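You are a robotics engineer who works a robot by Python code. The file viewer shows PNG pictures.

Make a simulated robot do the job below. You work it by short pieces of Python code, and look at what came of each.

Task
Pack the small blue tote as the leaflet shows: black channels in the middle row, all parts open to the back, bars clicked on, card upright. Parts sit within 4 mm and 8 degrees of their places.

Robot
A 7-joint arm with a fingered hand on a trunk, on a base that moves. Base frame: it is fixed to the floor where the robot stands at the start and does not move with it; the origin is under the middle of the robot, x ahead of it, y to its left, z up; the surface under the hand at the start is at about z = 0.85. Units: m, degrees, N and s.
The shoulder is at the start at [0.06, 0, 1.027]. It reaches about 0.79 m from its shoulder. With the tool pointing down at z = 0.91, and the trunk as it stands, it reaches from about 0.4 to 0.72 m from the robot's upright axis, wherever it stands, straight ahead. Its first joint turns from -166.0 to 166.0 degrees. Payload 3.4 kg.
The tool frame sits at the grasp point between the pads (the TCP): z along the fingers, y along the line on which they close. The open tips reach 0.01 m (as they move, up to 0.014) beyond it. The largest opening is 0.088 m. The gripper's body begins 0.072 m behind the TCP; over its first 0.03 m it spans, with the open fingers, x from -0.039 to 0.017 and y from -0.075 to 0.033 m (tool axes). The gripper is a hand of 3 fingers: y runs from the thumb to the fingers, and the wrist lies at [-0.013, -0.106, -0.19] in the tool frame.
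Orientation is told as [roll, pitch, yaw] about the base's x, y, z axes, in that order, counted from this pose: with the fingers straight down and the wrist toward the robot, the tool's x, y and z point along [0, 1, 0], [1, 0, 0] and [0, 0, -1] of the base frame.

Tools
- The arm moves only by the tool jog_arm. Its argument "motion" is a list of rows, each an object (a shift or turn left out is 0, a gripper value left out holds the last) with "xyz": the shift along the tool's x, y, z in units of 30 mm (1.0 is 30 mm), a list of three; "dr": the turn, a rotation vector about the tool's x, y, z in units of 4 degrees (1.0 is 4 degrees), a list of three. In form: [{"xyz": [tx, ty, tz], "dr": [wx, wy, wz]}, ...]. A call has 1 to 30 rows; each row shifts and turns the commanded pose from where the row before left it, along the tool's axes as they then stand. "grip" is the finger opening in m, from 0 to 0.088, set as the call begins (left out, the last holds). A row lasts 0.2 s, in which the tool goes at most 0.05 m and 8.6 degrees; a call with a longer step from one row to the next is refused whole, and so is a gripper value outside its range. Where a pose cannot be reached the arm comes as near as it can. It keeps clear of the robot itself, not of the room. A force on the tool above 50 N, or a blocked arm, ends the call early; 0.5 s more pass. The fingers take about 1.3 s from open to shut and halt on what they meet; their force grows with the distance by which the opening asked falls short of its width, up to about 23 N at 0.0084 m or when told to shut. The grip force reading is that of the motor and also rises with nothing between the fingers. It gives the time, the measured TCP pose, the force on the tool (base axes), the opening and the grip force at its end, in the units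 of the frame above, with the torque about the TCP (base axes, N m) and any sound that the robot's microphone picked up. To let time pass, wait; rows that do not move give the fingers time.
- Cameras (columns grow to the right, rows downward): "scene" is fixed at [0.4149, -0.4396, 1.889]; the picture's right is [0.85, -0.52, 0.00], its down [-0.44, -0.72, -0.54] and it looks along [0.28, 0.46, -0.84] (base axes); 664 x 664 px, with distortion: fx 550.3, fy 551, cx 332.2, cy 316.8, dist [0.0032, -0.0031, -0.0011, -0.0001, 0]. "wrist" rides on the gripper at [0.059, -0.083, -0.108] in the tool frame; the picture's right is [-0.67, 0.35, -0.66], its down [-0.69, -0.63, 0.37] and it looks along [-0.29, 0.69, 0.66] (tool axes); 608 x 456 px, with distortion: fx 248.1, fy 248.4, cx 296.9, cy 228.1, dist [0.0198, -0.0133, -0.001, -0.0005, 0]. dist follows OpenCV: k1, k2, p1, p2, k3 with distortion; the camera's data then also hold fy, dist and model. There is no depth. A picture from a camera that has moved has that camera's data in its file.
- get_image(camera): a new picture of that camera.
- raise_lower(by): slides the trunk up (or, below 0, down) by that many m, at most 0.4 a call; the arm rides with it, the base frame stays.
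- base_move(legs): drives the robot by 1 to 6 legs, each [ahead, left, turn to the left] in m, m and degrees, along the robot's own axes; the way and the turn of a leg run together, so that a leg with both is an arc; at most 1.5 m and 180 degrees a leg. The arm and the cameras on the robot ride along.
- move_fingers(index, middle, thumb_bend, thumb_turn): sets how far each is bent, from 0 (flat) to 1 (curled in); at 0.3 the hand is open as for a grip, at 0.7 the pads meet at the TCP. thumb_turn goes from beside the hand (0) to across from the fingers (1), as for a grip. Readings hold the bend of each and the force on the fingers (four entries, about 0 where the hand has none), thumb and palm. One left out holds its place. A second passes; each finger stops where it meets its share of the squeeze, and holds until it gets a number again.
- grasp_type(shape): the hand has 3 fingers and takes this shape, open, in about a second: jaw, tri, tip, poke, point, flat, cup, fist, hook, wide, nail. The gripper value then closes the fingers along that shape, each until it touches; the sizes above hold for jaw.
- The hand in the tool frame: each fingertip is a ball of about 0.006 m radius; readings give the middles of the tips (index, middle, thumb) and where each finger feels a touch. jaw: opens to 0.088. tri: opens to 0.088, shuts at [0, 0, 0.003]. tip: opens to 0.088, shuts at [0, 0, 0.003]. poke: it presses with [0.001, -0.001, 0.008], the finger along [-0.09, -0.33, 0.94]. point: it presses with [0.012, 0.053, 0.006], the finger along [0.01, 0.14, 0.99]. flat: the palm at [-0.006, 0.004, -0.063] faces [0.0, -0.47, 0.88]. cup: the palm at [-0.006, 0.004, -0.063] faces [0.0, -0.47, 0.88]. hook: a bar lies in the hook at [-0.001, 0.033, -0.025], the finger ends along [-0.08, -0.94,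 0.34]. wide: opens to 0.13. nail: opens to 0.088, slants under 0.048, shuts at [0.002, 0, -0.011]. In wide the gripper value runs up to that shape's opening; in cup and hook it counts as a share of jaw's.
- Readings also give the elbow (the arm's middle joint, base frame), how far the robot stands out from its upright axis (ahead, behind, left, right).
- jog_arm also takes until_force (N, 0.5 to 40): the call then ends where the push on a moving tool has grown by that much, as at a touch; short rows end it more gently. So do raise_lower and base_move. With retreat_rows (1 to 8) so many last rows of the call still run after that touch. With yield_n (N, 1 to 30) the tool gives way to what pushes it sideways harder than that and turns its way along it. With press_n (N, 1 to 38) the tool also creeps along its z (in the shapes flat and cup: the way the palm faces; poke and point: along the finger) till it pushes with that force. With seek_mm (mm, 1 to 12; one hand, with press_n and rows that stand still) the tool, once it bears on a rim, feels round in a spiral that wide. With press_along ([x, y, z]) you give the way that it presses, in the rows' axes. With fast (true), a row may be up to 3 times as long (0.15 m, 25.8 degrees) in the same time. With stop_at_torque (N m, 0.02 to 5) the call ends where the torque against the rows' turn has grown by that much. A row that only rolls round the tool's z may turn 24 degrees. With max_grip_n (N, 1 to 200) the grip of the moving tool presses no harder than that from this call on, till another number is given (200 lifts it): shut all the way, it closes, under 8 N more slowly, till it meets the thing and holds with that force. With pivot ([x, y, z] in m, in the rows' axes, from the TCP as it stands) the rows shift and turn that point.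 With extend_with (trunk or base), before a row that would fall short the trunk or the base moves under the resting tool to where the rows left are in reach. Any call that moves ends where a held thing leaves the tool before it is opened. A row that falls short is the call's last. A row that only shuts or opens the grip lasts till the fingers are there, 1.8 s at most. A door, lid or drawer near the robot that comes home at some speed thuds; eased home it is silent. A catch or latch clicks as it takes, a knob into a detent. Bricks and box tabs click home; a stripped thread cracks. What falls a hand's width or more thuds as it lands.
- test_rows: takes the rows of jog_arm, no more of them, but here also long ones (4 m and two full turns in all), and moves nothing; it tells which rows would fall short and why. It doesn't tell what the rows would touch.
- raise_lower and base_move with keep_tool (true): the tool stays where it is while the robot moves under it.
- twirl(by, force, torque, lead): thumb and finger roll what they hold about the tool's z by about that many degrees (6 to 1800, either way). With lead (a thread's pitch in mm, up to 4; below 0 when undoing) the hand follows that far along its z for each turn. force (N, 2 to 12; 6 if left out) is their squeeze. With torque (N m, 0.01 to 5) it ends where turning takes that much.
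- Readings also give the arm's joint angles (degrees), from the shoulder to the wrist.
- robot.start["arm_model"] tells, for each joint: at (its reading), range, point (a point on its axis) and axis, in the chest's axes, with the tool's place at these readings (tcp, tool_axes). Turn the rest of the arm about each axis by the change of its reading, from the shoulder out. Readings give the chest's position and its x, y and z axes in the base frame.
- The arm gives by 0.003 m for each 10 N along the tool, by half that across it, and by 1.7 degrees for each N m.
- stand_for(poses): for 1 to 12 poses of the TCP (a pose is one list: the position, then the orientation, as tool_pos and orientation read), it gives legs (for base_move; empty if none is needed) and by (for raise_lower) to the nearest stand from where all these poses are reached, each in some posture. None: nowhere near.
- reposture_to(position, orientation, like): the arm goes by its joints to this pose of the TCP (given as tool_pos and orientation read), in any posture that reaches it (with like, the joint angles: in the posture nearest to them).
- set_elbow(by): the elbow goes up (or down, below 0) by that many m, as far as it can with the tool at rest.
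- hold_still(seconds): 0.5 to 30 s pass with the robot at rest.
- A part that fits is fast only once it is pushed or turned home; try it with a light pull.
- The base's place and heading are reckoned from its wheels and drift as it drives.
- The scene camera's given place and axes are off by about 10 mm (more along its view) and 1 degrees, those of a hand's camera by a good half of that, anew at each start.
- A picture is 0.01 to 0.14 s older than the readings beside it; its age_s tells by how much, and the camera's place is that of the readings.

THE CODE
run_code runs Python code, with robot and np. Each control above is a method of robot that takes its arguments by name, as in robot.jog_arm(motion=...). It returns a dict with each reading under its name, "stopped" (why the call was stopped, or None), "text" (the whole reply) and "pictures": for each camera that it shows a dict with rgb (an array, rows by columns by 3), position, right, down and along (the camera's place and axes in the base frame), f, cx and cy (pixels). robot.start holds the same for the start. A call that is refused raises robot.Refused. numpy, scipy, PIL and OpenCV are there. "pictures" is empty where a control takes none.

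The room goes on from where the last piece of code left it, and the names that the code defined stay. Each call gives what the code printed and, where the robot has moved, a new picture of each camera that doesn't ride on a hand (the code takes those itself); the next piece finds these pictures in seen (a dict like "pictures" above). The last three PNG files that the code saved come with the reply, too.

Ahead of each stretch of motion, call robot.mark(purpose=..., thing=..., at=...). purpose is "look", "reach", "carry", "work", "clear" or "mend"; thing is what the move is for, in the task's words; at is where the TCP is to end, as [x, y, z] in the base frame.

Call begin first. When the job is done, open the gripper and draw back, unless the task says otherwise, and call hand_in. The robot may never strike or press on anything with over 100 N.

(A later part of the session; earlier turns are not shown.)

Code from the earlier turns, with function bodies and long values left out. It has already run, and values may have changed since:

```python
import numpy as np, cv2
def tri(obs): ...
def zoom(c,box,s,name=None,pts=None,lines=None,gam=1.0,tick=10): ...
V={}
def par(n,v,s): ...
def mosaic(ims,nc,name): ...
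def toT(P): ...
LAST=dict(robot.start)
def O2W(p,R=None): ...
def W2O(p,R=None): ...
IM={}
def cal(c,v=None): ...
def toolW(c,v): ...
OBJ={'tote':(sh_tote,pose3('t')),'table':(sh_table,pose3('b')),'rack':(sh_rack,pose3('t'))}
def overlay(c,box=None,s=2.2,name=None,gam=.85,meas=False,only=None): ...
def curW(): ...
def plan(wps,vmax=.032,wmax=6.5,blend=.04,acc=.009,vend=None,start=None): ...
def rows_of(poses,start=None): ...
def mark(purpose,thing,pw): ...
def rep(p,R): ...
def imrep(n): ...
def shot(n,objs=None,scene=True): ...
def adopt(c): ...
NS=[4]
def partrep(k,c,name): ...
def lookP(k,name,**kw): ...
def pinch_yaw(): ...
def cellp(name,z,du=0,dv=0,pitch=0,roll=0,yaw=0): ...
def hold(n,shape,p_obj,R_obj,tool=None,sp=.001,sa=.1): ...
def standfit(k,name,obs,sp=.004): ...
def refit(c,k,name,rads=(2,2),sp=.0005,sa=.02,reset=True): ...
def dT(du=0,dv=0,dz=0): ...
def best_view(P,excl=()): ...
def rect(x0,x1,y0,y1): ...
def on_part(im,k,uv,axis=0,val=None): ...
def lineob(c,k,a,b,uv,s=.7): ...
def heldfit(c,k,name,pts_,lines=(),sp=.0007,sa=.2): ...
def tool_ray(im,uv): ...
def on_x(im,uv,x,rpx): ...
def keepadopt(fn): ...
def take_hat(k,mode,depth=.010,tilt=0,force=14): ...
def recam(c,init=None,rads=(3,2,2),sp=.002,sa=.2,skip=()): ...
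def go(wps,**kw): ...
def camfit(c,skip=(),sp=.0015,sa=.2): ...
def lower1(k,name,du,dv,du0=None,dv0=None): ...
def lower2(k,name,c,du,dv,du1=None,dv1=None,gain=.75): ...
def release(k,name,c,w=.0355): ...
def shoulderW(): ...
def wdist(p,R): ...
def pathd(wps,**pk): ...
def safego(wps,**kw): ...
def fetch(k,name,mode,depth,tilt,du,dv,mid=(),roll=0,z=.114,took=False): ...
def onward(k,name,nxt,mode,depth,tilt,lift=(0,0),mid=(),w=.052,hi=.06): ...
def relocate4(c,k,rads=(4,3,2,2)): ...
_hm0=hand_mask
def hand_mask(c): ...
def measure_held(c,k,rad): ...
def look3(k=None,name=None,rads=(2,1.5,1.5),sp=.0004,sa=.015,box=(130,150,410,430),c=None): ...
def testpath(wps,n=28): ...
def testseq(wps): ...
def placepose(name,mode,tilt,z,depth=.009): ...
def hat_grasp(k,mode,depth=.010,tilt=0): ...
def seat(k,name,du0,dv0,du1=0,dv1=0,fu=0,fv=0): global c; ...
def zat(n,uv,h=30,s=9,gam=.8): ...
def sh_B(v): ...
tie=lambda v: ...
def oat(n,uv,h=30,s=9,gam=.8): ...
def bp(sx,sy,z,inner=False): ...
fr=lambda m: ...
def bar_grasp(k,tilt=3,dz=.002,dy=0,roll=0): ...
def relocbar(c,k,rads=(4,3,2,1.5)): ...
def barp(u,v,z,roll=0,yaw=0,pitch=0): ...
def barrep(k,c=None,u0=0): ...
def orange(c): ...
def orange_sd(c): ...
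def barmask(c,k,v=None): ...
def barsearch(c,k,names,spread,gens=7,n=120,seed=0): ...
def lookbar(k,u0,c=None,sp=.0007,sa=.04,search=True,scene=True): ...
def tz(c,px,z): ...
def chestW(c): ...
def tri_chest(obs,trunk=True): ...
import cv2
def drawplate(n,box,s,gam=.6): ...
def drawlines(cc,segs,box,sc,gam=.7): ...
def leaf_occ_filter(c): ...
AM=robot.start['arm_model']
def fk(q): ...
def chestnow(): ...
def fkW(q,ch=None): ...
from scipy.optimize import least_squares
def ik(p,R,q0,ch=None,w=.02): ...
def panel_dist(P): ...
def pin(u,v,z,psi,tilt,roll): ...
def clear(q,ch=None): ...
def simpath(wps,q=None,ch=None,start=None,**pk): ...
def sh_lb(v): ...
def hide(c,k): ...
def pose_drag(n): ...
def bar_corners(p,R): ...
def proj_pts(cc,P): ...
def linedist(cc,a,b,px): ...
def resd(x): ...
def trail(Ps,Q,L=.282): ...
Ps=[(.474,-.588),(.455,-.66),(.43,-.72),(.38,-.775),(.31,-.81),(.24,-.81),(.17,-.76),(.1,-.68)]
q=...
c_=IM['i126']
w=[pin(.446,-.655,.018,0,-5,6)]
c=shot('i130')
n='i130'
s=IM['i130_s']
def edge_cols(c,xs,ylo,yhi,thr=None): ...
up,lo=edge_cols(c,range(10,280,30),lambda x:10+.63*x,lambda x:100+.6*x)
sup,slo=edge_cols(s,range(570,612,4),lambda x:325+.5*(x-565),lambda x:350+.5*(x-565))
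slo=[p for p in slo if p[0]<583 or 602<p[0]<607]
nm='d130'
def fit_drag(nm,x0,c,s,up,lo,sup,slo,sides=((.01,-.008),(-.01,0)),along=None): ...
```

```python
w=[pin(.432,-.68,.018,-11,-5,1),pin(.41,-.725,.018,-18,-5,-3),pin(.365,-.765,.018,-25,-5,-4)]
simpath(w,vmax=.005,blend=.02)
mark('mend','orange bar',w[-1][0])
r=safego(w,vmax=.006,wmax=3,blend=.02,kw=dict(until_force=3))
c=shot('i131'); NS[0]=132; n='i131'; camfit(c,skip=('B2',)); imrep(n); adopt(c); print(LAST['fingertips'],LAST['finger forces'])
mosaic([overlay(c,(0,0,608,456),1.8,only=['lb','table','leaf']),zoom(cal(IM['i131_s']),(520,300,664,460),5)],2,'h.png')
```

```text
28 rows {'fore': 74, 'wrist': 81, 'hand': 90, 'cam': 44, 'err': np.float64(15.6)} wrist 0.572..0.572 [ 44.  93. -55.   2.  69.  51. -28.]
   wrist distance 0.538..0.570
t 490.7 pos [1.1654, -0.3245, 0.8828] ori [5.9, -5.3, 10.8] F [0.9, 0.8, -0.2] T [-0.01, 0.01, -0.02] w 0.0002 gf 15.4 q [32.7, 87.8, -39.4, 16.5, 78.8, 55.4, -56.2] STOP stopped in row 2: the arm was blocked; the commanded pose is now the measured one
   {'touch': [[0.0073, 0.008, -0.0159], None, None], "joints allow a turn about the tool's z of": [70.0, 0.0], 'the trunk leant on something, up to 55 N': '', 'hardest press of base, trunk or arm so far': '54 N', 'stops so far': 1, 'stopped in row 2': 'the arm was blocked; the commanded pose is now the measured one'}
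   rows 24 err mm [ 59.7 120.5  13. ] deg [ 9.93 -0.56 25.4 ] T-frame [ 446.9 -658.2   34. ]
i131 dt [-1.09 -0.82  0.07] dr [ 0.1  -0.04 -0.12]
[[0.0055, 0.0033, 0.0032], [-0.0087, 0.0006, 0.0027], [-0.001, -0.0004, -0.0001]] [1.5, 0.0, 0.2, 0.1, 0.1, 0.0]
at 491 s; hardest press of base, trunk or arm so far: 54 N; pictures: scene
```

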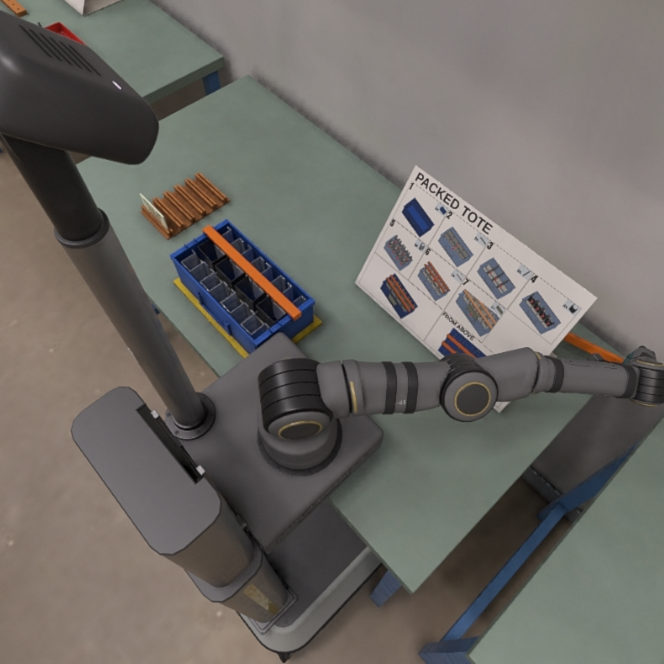

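```python
print(r['text'])
for n_ in ('i126','i127','i128','i129','i130','i131'):
    rd=IM[n_]['rd']; print(n_,rd['chest position'],rd['trunk travel left (down, up)'],rd['robot x, y, heading'],rd['chest axes'][2],rd['joint angles'])
a=overlay(IM['i131_s'],(160,210,400,480),4,only=['tote','frame','B1']); b=overlay(IM['i130_s'],(160,210,400,480),4,only=['tote','frame','B1'])
mosaic([b,a],2,'i.png')
```

```text
time_s: 490.7
tool_pos: [1.1654, -0.3245, 0.8828]
orientation: [5.9, -5.3, 10.8]
force: [0.9, 0.8, -0.2]
ft_torque: [-0.01, 0.01, -0.02]
gripper_width: 0.0002
grip_force: 15.4
shape: jaw
bend: [0.71, 0.72, 0.74, 1.0]
finger forces: [1.5, 0.0, 0.2, 0.1, 0.1, 0.0]
fingertips: [[0.0055, 0.0033, 0.0032], [-0.0087, 0.0006, 0.0027], [-0.001, -0.0004, -0.0001]]
touch: [[0.0073, 0.008, -0.0159], -, -]
joint angles: [32.7, 87.8, -39.4, 16.5, 78.8, 55.4, -56.2]
elbow: [0.7723, -0.2363, 1.0947]
joints allow a turn about the tool's z of: [70.0, 0.0]
the trunk leant on something, up to 55 N
trunk travel left (down, up): [-0.581, 0.009]
robot x, y, heading: [0.4757, -0.1331, 11.6]
stands out: [0.667, 0.266, 0.278, 0.408]
chest position: [0.4792, -0.1358, 1.1073]
chest axes: [[0.9788, 0.2048, -0.0001], [-0.2048, 0.9788, 0.0002], [0.0001, -0.0002, 1.0]]
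hardest press of base, trunk or arm so far: 54 N
stops so far: 1
stopped in row 2: the arm was blocked; the commanded pose is now the measured one
i126 [0.4798, -0.135, 1.0996] [-0.573, 0.017] [0.4758, -0.133, 11.6] [-0.0005, -0.0001, 1.0] [10.0, 43.5, -55.0, 93.0, 85.0, 71.5, -90.5]
i127 [0.4803, -0.135, 1.0996] [-0.573, 0.017] [0.4757, -0.133, 11.6] [0.0001, -0.0001, 1.0] [25.5, 76.5, -41.1, 43.5, 91.0, 64.5, -68.3]
i128 [0.4803, -0.1348, 1.0996] [-0.573, 0.017] [0.4757, -0.133, 11.6] [0.0001, 0.0001, 1.0] [21.0, 81.9, -40.9, 34.6, 88.4, 55.5, -60.9]
i129 [0.4794, -0.1346, 1.0994] [-0.573, 0.017] [0.4757, -0.133, 11.6] [0.0002, 0.0, 1.0] [21.3, 82.4, -40.7, 34.3, 88.4, 55.3, -61.1]
i130 [0.4786, -0.1355, 1.0985] [-0.573, 0.017] [0.4757, -0.133, 11.6] [0.0001, -0.0002, 1.0] [33.1, 89.9, -44.5, 13.5, 83.3, 56.5, -55.1]
i131 [0.4792, -0.1358, 1.1073] [-0.581, 0.009] [0.4757, -0.1331, 11.6] [0.0001, -0.0002, 1.0] [32.7, 87.8, -39.4, 16.5, 78.8, 55.4, -56.2]
at 491 s; hardest press of base, trunk or arm so far: 54 N; pictures: i.png
```

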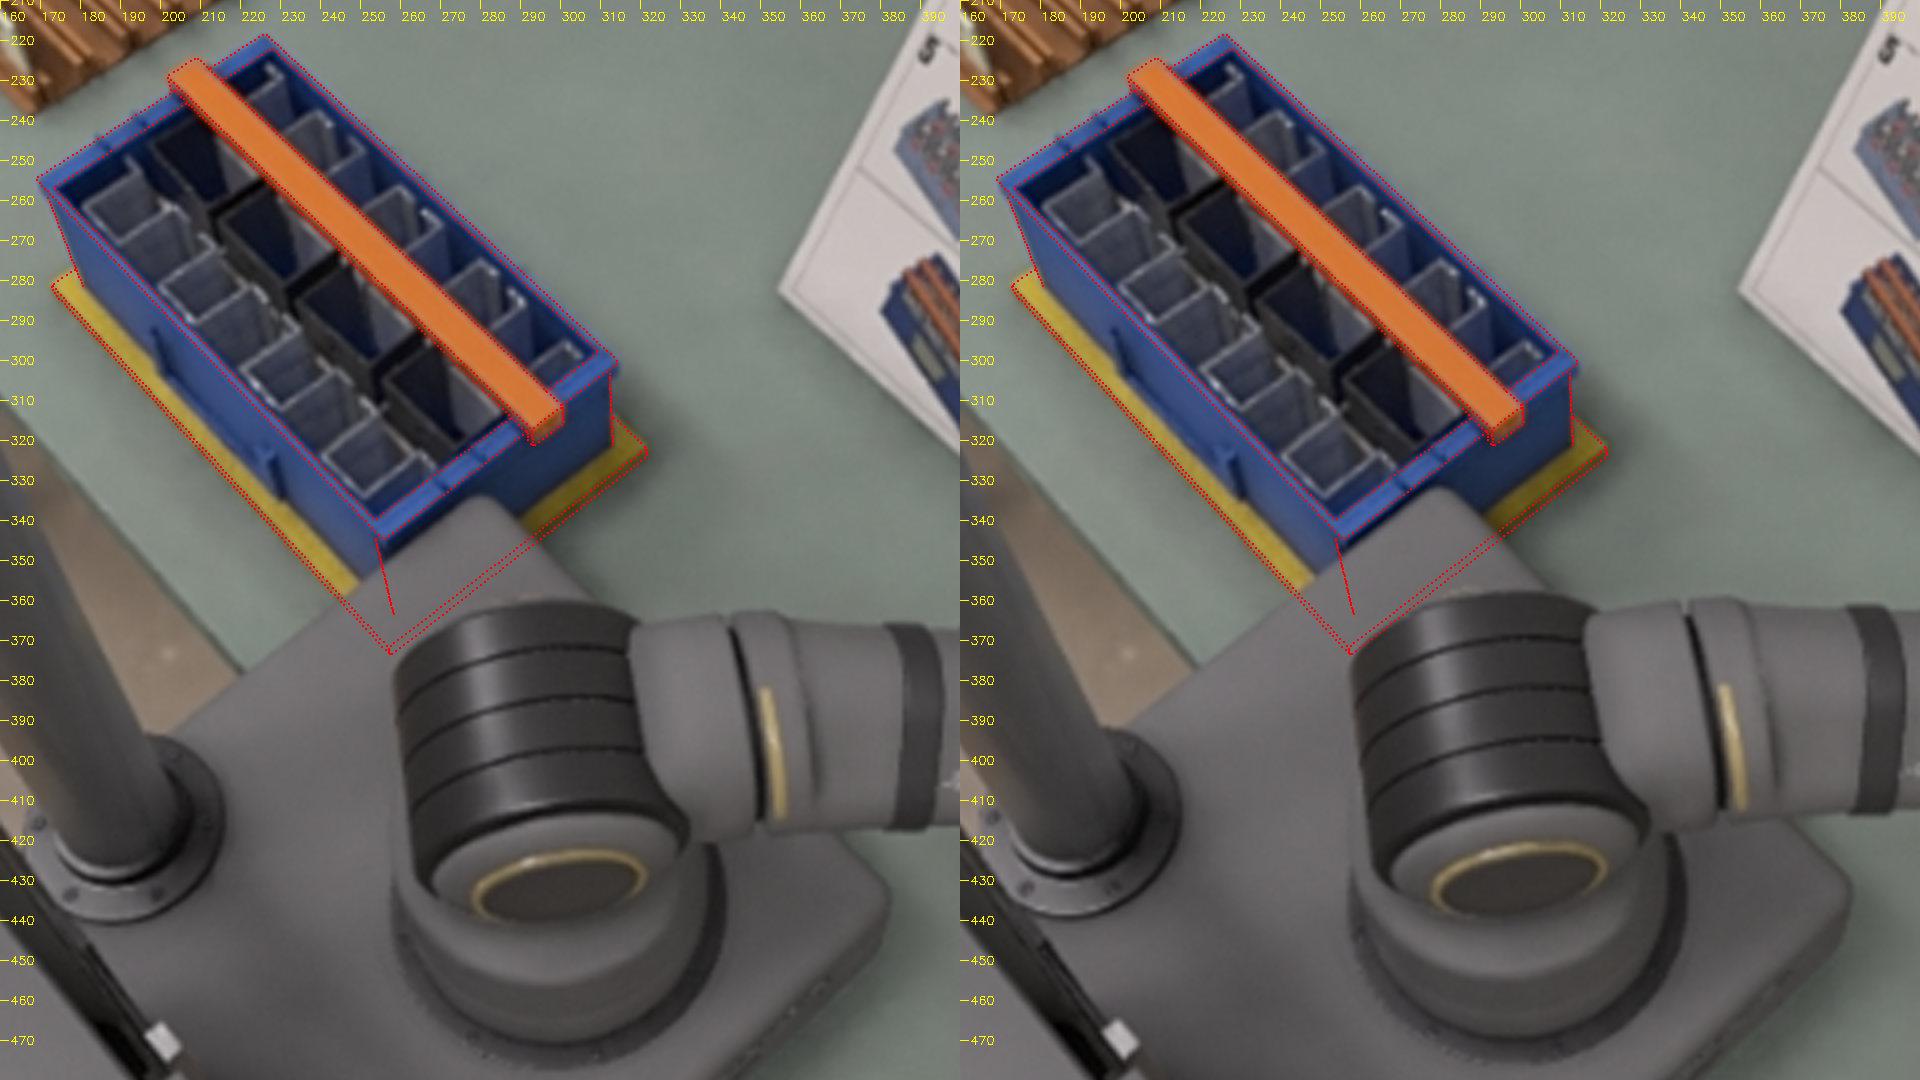

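```python
s=IM['i131_s']; c=IM['i131']
up,lo=edge_cols(c,range(10,280,30),lambda x:10+.63*x,lambda x:120+.55*x)
sup,slo=edge_cols(s,range(570,612,4),lambda x:322+.5*(x-565),lambda x:350+.5*(x-565)); slo=[p for p in slo if p[0]<583]
fit_drag('d131',[.447,-.675,.05,np.radians(-88),np.radians(-7),.13],c,s,up,lo,sup,slo)
def wd(p,R):
    pc,A=chestnow(); return np.linalg.norm(p+R@WOFF-(pc+A@AM['point'][1]))
WOFF=np.array(AM['tool_axes'])@(np.array(AM['point'][5])-np.array(AM['tcp'])); print(WOFF)
print('now',wd(*curW()),rep(*curW()))
w=[pin(.430,-.652,.031,-5,-5,3),pin(.405,-.70,.026,-16,-5,-3),pin(.36,-.75,.022,-24,-5,-5)]
rows=rows_of(plan([W2O(*x) for x in w],vmax=.012,wmax=4,blend=.015,acc=.012))
print([round(wd(*O2W(*x)),3) for x in plan([W2O(*x) for x in w],vmax=.012,wmax=4,blend=.015,acc=.012)])
print(robot.test_rows(motion=rows)['text'])
q0=np.array(LAST['joint angles']); q0[3]+=8
simpath(w,q=q0,vmax=.012,wmax=4,blend=.015,acc=.012)
mosaic([overlay(c,(0,0,608,456),1.6,only=['B2','lb'])],1,'j.png')
```

```text
[ 0.2  0.1  0.   0.1  0.  -0.1 -0.1 -0.3 -0.1  0.1  0.1  0.1  0.   0.1  0.2  0.2  0.2  0.2 -0.3  0.2 -0.4  0.1  0.3 -0.2 -0.1  0.1  0.1  0.1  0.2 -0.4 -0.6
 -0.5 -0.4  0.   0.   0.1]
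near end [ 449.1 -683.9   58. ] twist, slope, yaw [-85.6  -8.9   7.4] far end [ 414. -384.   10.]
section in tool [[-3.6, 1.2, -10.5], [1.7, 4.2, -29.6], [2.6, 12.0, -28.2], [-2.7, 9.0, -9.1]]
[-0.0127 -0.1059 -0.1899]
now 0.5738635898230138 (array([ 445.5, -659.4,   34.5]), array([174.59,  -6.01,  90.04]))
[np.float64(0.56), np.float64(0.546), np.float64(0.541), np.float64(0.538), np.float64(0.536), np.float64(0.534), np.float64(0.532), np.float64(0.53), np.float64(0.528), np.float64(0.526), np.float64(0.525), np.float64(0.524), np.float64(0.523)]
every row is in reach
fingertips at the last pose, as now bent (base frame): [[1.103, -0.425, 0.871], [1.098, -0.439, 0.873], [1.099, -0.431, 0.874]]
13 rows {'fore': 62, 'wrist': 68, 'hand': 70, 'cam': 22, 'err': 0} wrist 0.523..0.560 [ 22.  69. -41.  63.  87.  33. -71.]
at 491 s; hardest press of base, trunk or arm so far: 54 N; pictures: scene, j.png
```

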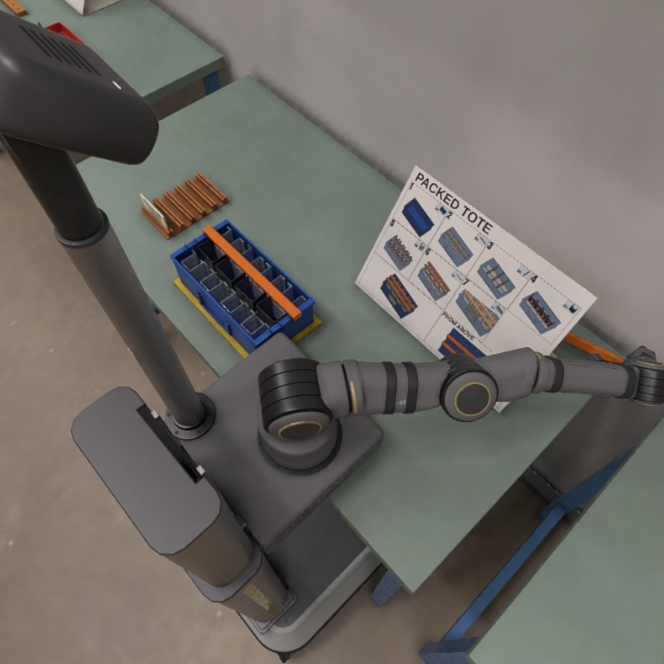

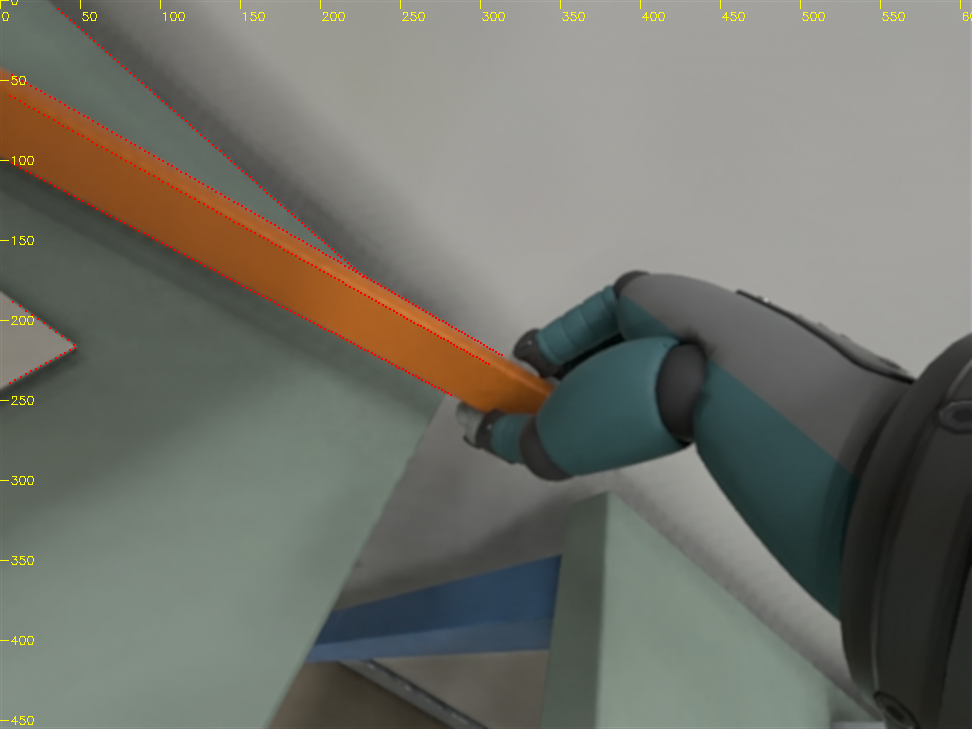

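```python
mark('mend','orange bar',w[0][0])
r=go([w[0]],vmax=.02,wmax=6,acc=.02)
print(LAST['chest position'],LAST['trunk travel left (down, up)'],wd(*curW()))
c=shot('i132'); NS[0]=133; n='i132'; camfit(c,skip=('B2',)); imrep(n); adopt(c); print(LAST['fingertips'],LAST['finger forces'])
mosaic([overlay(c,(0,0,608,456),1.6,only=['lb','table','leaf']),zoom(cal(IM['i132_s']),(520,300,664,460),4.5)],2,'k.png')
```

```text
t 491.6 pos [1.1481, -0.3208, 0.8828] ori [3.2, -5.0, 6.4] F [-1.5, -1.2, -0.9] T [0.01, 0.01, 0.02] w 0.0002 gf 16.4 q [21.4, 72.3, -36.3, 50.3, 82.9, 46.1, -71.1]  
   {'touch': [[0.0073, 0.0081, -0.0159], None, None], "joints allow a turn about the tool's z of": [80.0, -20.0], 'hardest press of base, trunk or arm so far': '54 N', 'stops so far': 1}
   rows 2 err mm [ 0.7  1.1 -0. ] deg [0.2  0.02 0.19] T-frame [ 430.6 -651.2   34. ]
[0.4792, -0.1356, 1.1076] [-0.581, 0.009] 0.5457117136592595
i132 dt [-0.66 -0.06  0.96] dr [ 0.12 -0.05 -0.05]
[[0.0055, 0.0033, 0.0032], [-0.0087, 0.0006, 0.0027], [-0.001, -0.0004, -0.0001]] [1.6, 0.0, 0.1, 0.1, 0.0, 0.0]
at 492 s; hardest press of base, trunk or arm so far: 54 N; pictures: scene, k.png
```

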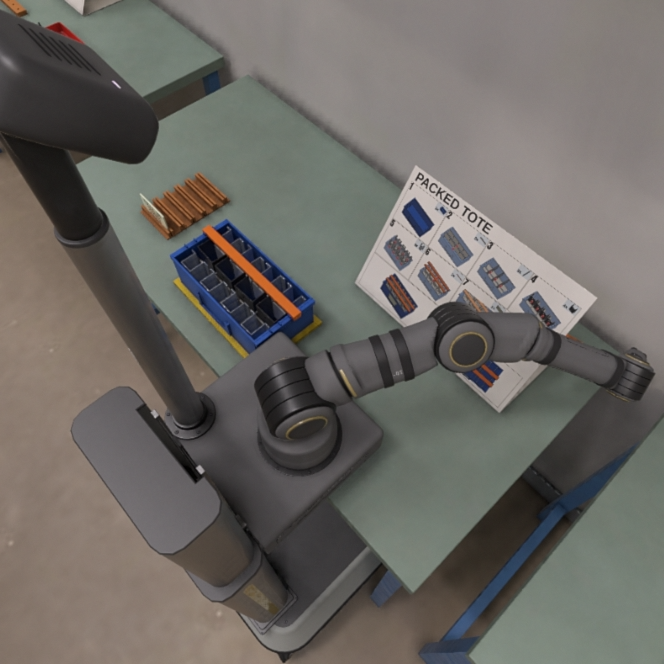

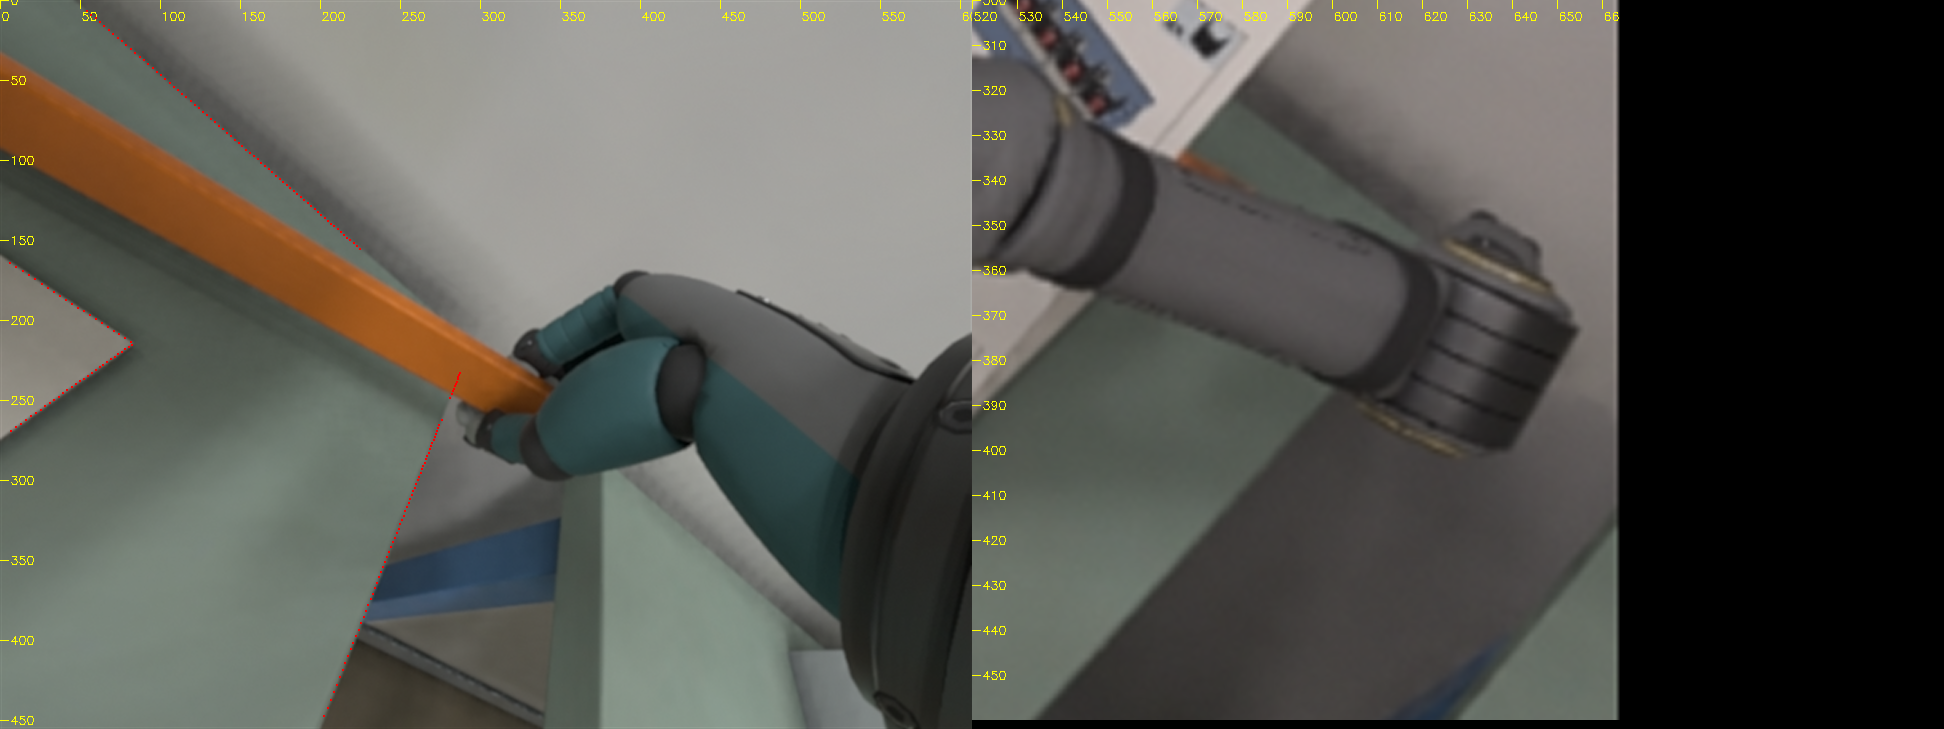

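```python
w=[pin(.405,-.70,.026,-17,-5,-3),pin(.355,-.752,.021,-27,-5,-5)]
simpath(w,vmax=.006,wmax=3,blend=.02)
mark('mend','orange bar',w[-1][0])
r=safego(w,vmax=.006,wmax=3,blend=.02,kw=dict(until_force=3)); print(LAST['chest position'])
c=shot('i133'); NS[0]=134; n='i133'; camfit(c,skip=('B2',)); imrep(n); adopt(c); print(LAST['fingertips'],LAST['finger forces'])
mosaic([overlay(c,(0,0,608,456),1.6,only=['lb','table','leaf']),zoom(cal(IM['i133_s']),(500,290,664,460),4.3)],2,'l.png')
```

```text
22 rows {'fore': 62, 'wrist': 67, 'hand': 69, 'cam': 21, 'err': 0} wrist 0.520..0.543 [ 21.  68. -41.  65.  86.  30. -69.]
   wrist distance 0.520..0.543
t 497.0 pos [1.0948, -0.4318, 0.8725] ori [-5.2, -5.1, -15.6] F [-0.1, 0.1, -0.3] T [0.03, -0.01, -0.01] w 0.0002 gf 7.4 q [20.9, 68.6, -41.3, 64.7, 86.9, 30.2, -69.4]  
   {"joints allow a turn about the tool's z of": [70.0, -40.0], 'hardest press of base, trunk or arm so far': '54 N', 'stops so far': 1}
   rows 22 err mm [ 1.4  2.3 -0.3] deg [-0.22 -0.04  0.16] T-frame [ 356.7 -749.7   23.7]
[0.4796, -0.1361, 1.1086]
i133 dt [-0.13 -1.06 -0.33] dr [-0.02  0.02  0.18]
[[0.0041, 0.0035, 0.0032], [-0.0081, 0.0013, 0.0021], [-0.0005, -0.0008, 0.0004]] [0.3, 0.0, 0.0, 0.0, 0.1, 0.1]
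at 497 s; hardest press of base, trunk or arm so far: 54 N; pictures: scene, l.png
```

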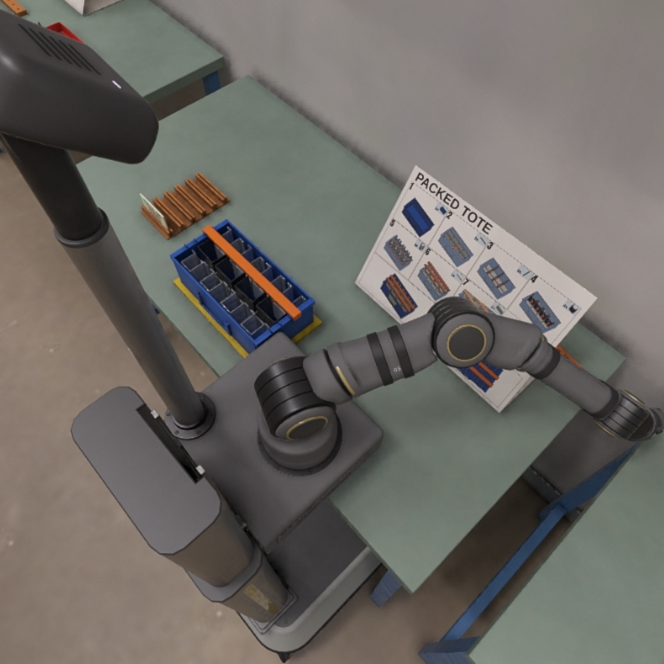

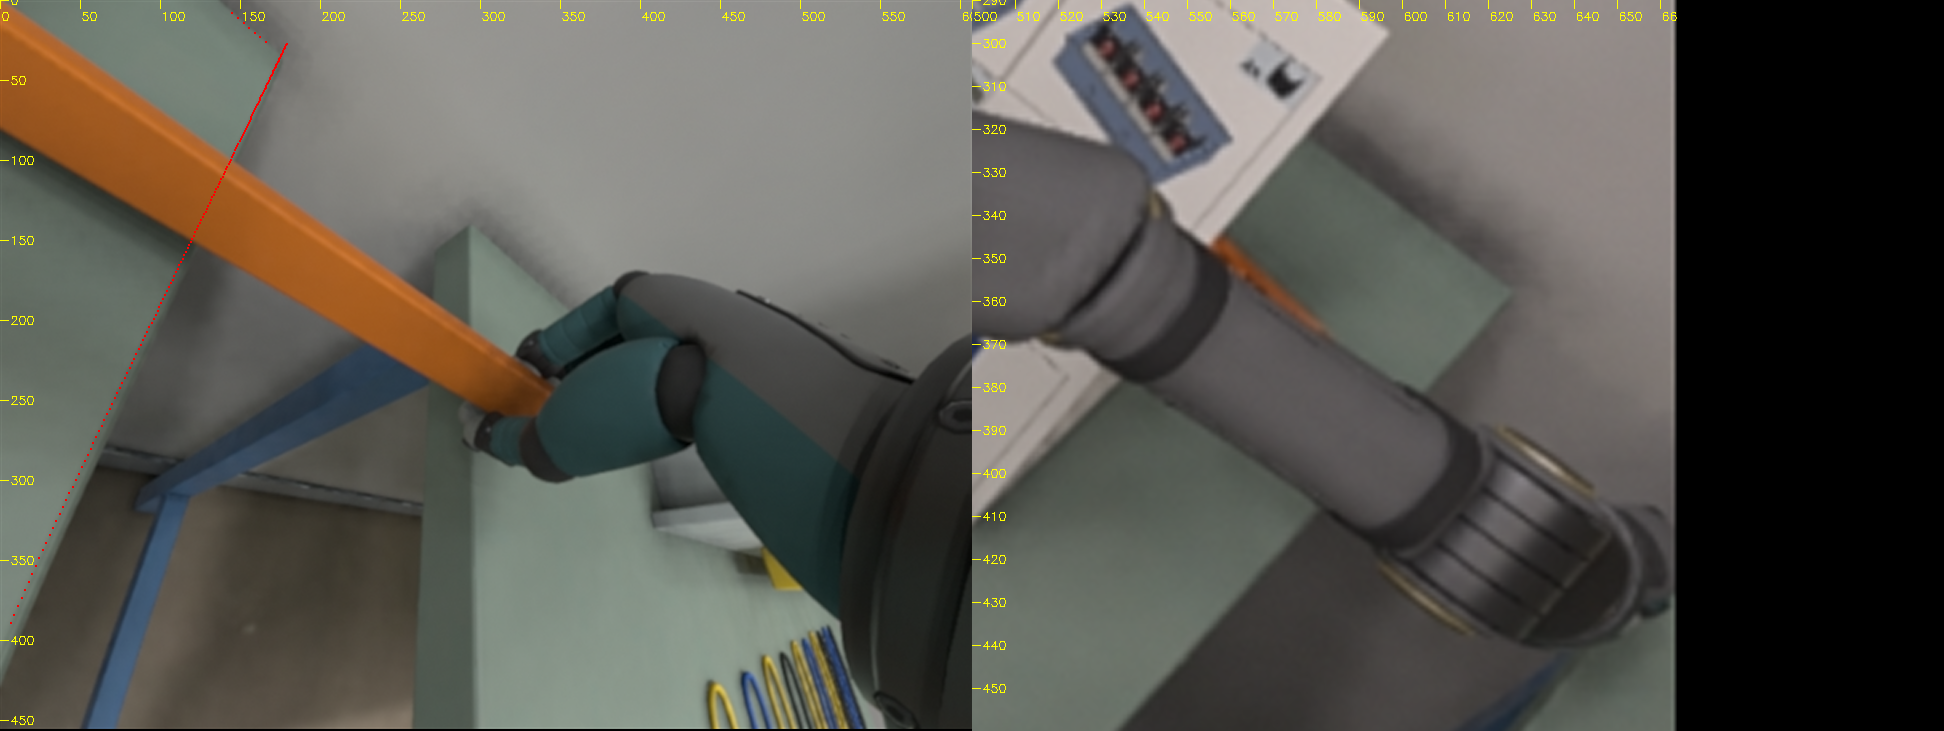

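```python
s=IM['i133_s']; c=IM['i133']
up,lo=edge_cols(c,range(20,280,30),lambda x:-15+.7*x,lambda x:105+.58*x)
sup,slo=edge_cols(s,range(562,578,4),lambda x:338+.8*(x-559),lambda x:356+.8*(x-559))
fit_drag('d133',[.355,-.775,.045,np.radians(-88),np.radians(-6),-.3],c,s,up,lo,sup,[])
mosaic([overlay(c,(0,0,608,456),1.6,only=['B2','lb','table']),overlay(s,(500,290,664,460),4.3,only=['B2'])],2,'m.png')
```

```text
[-0.3 -0.3 -0.2 -0.2 -0.1 -0.1  0.1  0.4  0.4  0.   0.1  0.  -0.1 -0.1  0.1 -0.2 -0.2  0.  -0.1  0.2  0.4  0.7 -0.1 -0.   0.8]
near end [ 359.2 -776.2   40.1] twist, slope, yaw [-72.6  -5.   -9.4] far end [ 413. -476.   12.]
section in tool [[-1.9, 6.3, -4.1], [-0.2, 13.2, -22.8], [2.1, 20.3, -19.9], [0.4, 13.4, -1.2]]
at 497 s; hardest press of base, trunk or arm so far: 54 N; pictures: m.png
```

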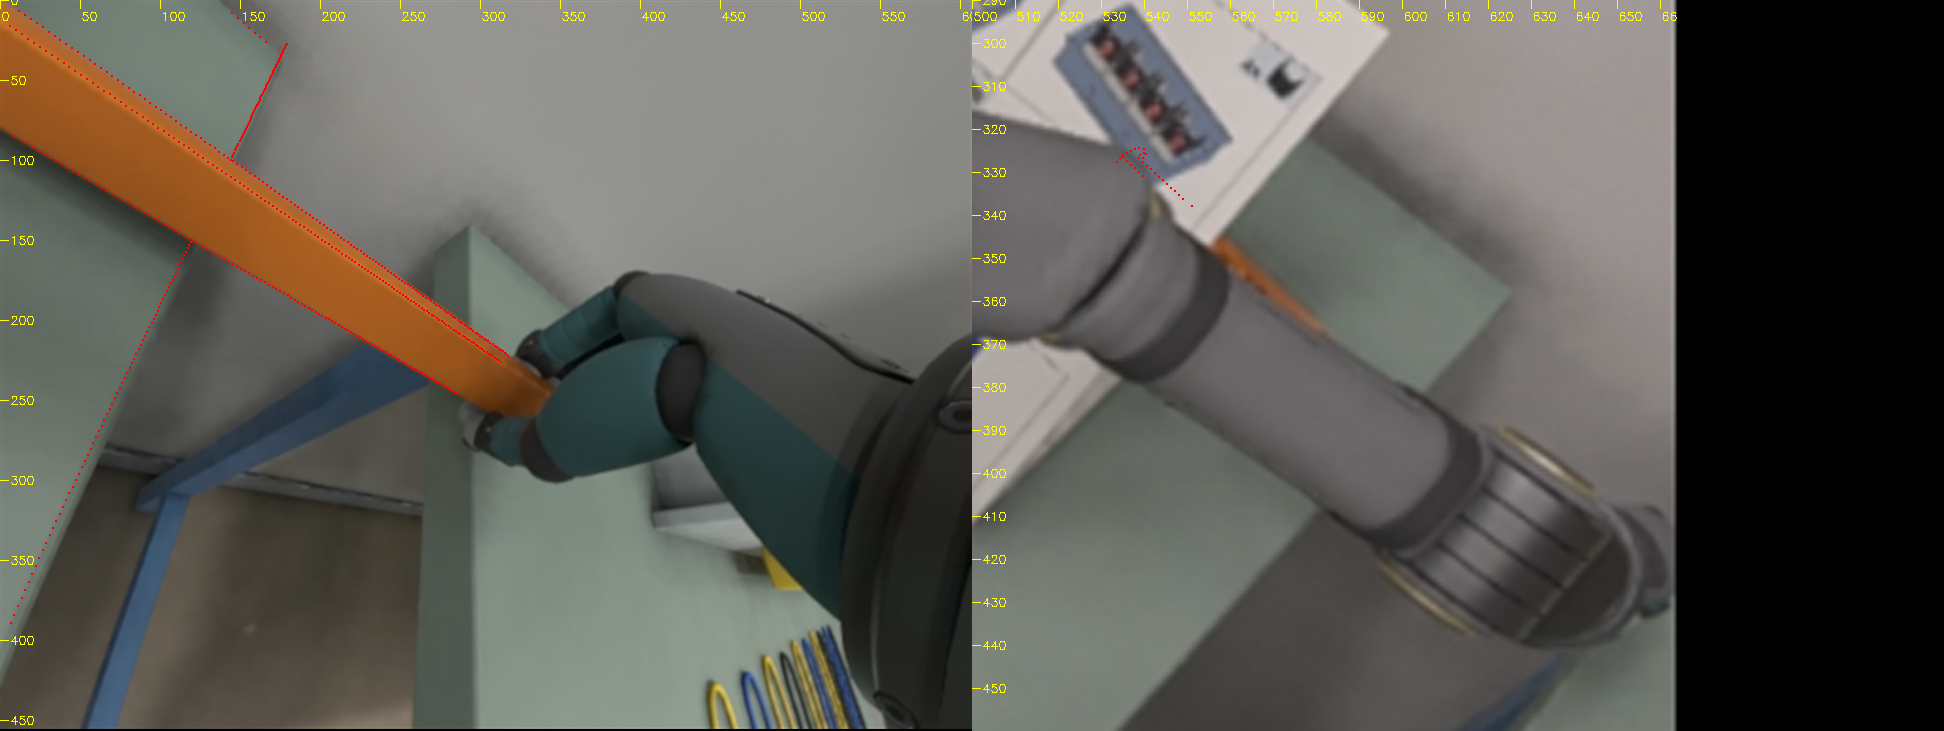

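```python
mosaic([zoom(cal(IM['i126']),(390,260,560,456),4),zoom(cal(IM['i133']),(380,260,550,456),4),zoom(cal(IM['i132']),(420,330,590,456),4)],3,'n.png')
```

```text
at 497 s; hardest press of base, trunk or arm so far: 54 N; pictures: none, as the robot has not moved
```

View /workdir/runs/start0/n.png

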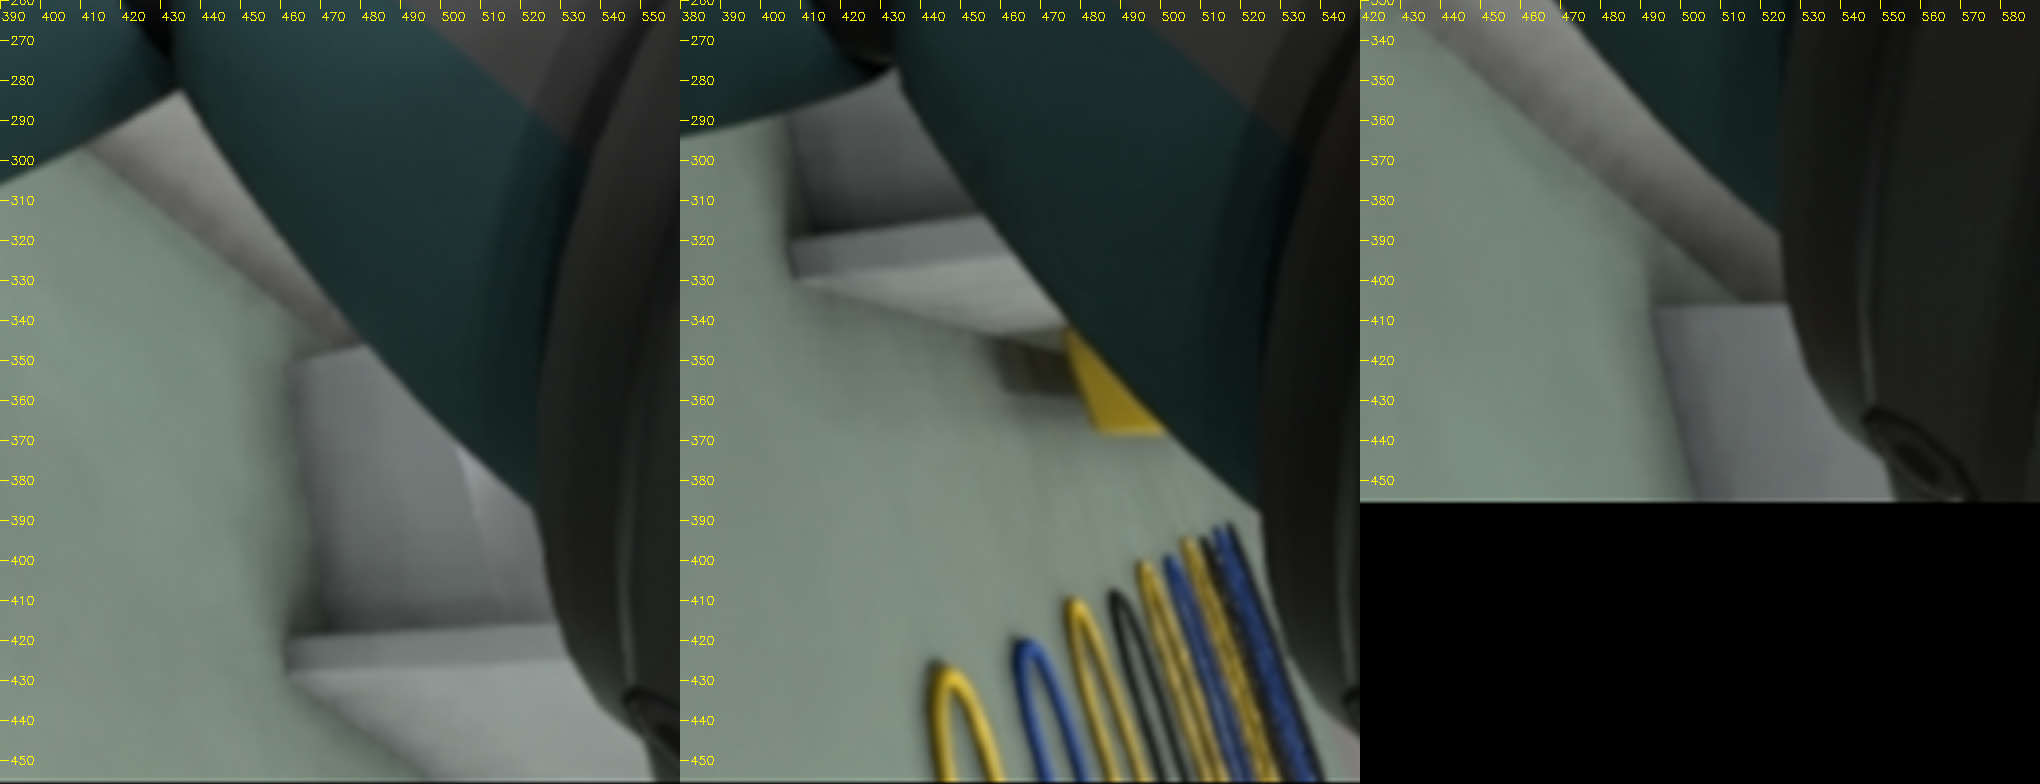

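```python
P,e=tri([(cal(IM['i126']),np.array([461,428.])),(cal(IM['i133']),np.array([408,330.]))]); print(toT(P)*1000,e)
print('cable',tz(IM['i133'],(445,425),0))
w=[pin(.325,-.795,.020,-29,-5,-6),pin(.285,-.83,.020,-34,-5,-6)]
simpath(w,vmax=.006,wmax=3,blend=.02)
assert toT(P)[0][1]<-.93
mark('mend','orange bar',w[-1][0])
r=safego(w,vmax=.006,wmax=3,blend=.02,kw=dict(until_force=3)); print(LAST['chest position'])
c=shot('i134'); NS[0]=135; n='i134'; print(LAST['fingertips'],LAST['finger forces'])
mosaic([overlay(c,(0,0,608,456),1.6,only=['lb','table','leaf']),zoom(cal(IM['i134_s']),(500,290,664,460),4.3)],2,'o.png')
```

```text
[[ 343.1932 -970.443     1.9496]] [array([-0.1,  0.1]), array([ 0.1, -0.1])]
cable [  246. -1026.     0.]
18 rows {'fore': 109, 'wrist': 114, 'hand': 116, 'cam': 67, 'err': 0} wrist 0.519..0.526 [ 31.  71. -43.  62.  88.  32. -70.]
   wrist distance 0.519..0.526
t 502.0 pos [1.0393, -0.5235, 0.8729] ori [-5.9, -4.6, -23.3] F [1.2, -0.3, 0.6] T [-0.01, 0.01, 0.0] w 0.0002 gf 7.4 q [31.3, 70.5, -42.3, 61.2, 85.5, 31.9, -68.1]  
   {"joints allow a turn about the tool's z of": [70.0, -30.0], 'hardest press of base, trunk or arm so far': '54 N', 'stops so far': 1}
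   rows 18 err mm [-0.7  0.7  1.1] deg [ 0.25  0.33 -0.52] T-frame [ 284.4 -828.8   24.1]
[0.4795, -0.1362, 1.1086]
[[0.0041, 0.0035, 0.0032], [-0.0081, 0.0013, 0.0021], [-0.0005, -0.0008, 0.0004]] [0.3, 0.0, 0.0, 0.0, 0.0, 0.0]
at 502 s; hardest press of base, trunk or arm so far: 54 N; pictures: scene, o.png
```

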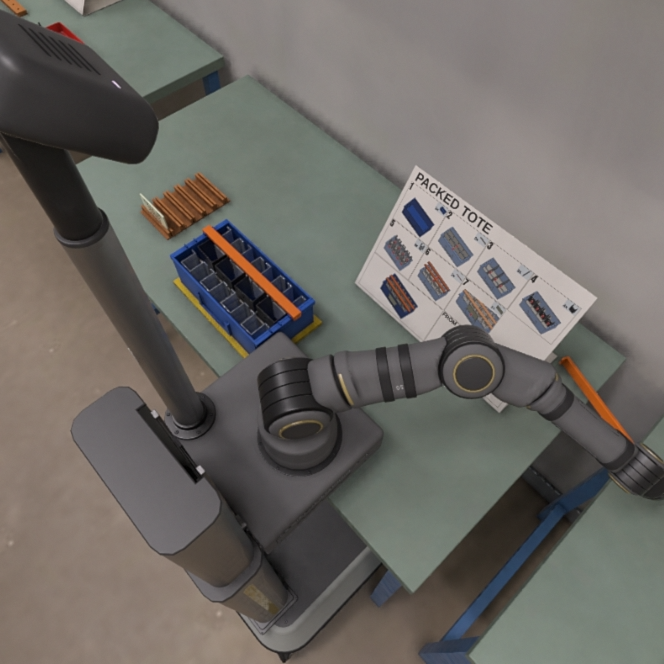

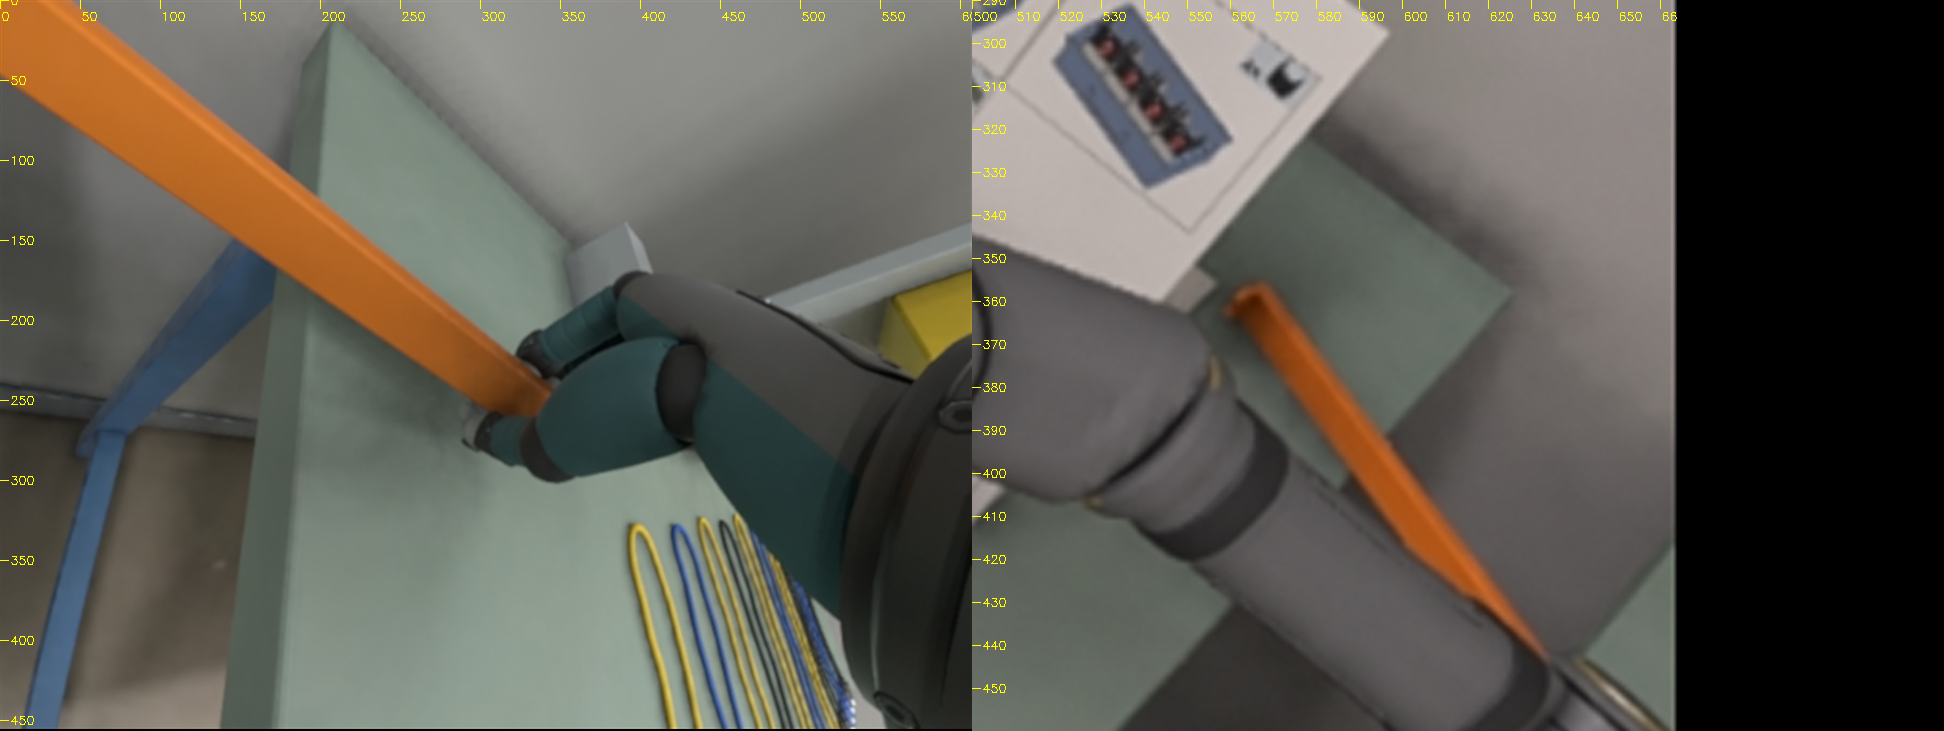

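```python
s=IM['i134_s']; c=IM['i134']
def fit_drag2(nm,x0,c,s,rads=(3,2,1.5),sd=(.004,.004,.004,.15,.03,.04),ground=True,search=True):
    for k,val,e in zip('xyztsa',x0,sd): V.pop(nm+k,None); par(nm+k,val,e)
    OBJ['B2']=(sh_B,pose_drag(nm)); c['objs']['B2']=OBJ['B2']; s['objs']['B2']=OBJ['B2']; names=[nm+k for k in 'xyztsa']
    oms=[orange_sd(c),orange_sd(s)]; rois=[(cv2.dilate(barmask(x,'B2'),np.ones((k_,k_),np.uint8))>0) for x,k_ in ((c,61),(s,25))]; rois[0]&=_hm0(c)==0
    g=cv2.cvtColor(s['rgb'],cv2.COLOR_RGB2HSV); armm=(g[...,1]<32)&(g[...,2]<125); rois[1]&=~armm|oms[1]
    rng=np.random.default_rng(0); mu=np.array(x0,float); C=np.diag(np.array(sd)**2); best=mu.copy()
    def sc(x):
        for m,a in zip(names,x): V[m]=a
        z=toT(bar_corners(*OBJ['B2'][1](V,c)))[8:16,2].min()*1000
        return -np.sum((barmask(c,'B2')>0)[rois[0]]!=oms[0][rois[0]])-8*np.sum((barmask(s,'B2')>0)[rois[1]]!=oms[1][rois[1]])-5*np.sum(((x-x0)/np.array(sd))**2)-(100*z*z if ground else 0)
    for g_ in range(14):
        X=np.r_[[best],rng.multivariate_normal(mu,C,120)]; s_=np.array([sc(x) for x in X]); o=np.argsort(-s_)[:15]; best=X[o[0]]
        w=np.log(16)-np.log(np.arange(15)+1); w/=w.sum(); d=X[o]-mu; mu=w@X[o]; C=.3*C+.7*(d.T*w)@d
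    print('score',round(sc(best))); p,R=OBJ['B2'][1](V,c); pt,Rt=toolW(c,V)
    print('near end',(best[:3]*1000).round(1),'twist, slope, yaw',np.degrees(best[3:]).round(1),'far end',(toT(p+R@[0,.153,-.004])[0]*1000).round(0))
    e=p+R@[0,-.153,-.004]; t=-((e-pt)@Rt[:,0])/(R[:,1]@Rt[:,0]); print('end beyond TCP',round(t*1000,1),'section in tool',((np.array([p+R@[a,-.153+t,z] for a,z in ((-.01,0),(.01,0),(.01,-.008),(-.01,-.008))])-pt)@Rt*1000).round(1).tolist())
    return best
x=fit_drag2('d134',[.292,-.855,.035,np.radians(100),np.radians(-5),np.radians(-22)],c,s,sd=(.006,.006,.005,.15,.03,.04))
mosaic([overlay(c,(0,0,608,456),1.6,only=['B2']),overlay(s,(540,340,664,460),6,only=['B2'])],2,'p.png')
```

```text
score -1158
near end [ 289.7 -849.4   40.9] twist, slope, yaw [ 97.   -6.  -22.2] far end [ 401. -566.    9.]
end beyond TCP 16.0 section in tool [[1.1, 15.3, -24.1], [0.6, 11.7, -4.4], [-1.1, 4.0, -5.8], [-0.6, 7.6, -25.5]]
at 502 s; hardest press of base, trunk or arm so far: 54 N; pictures: p.png
```

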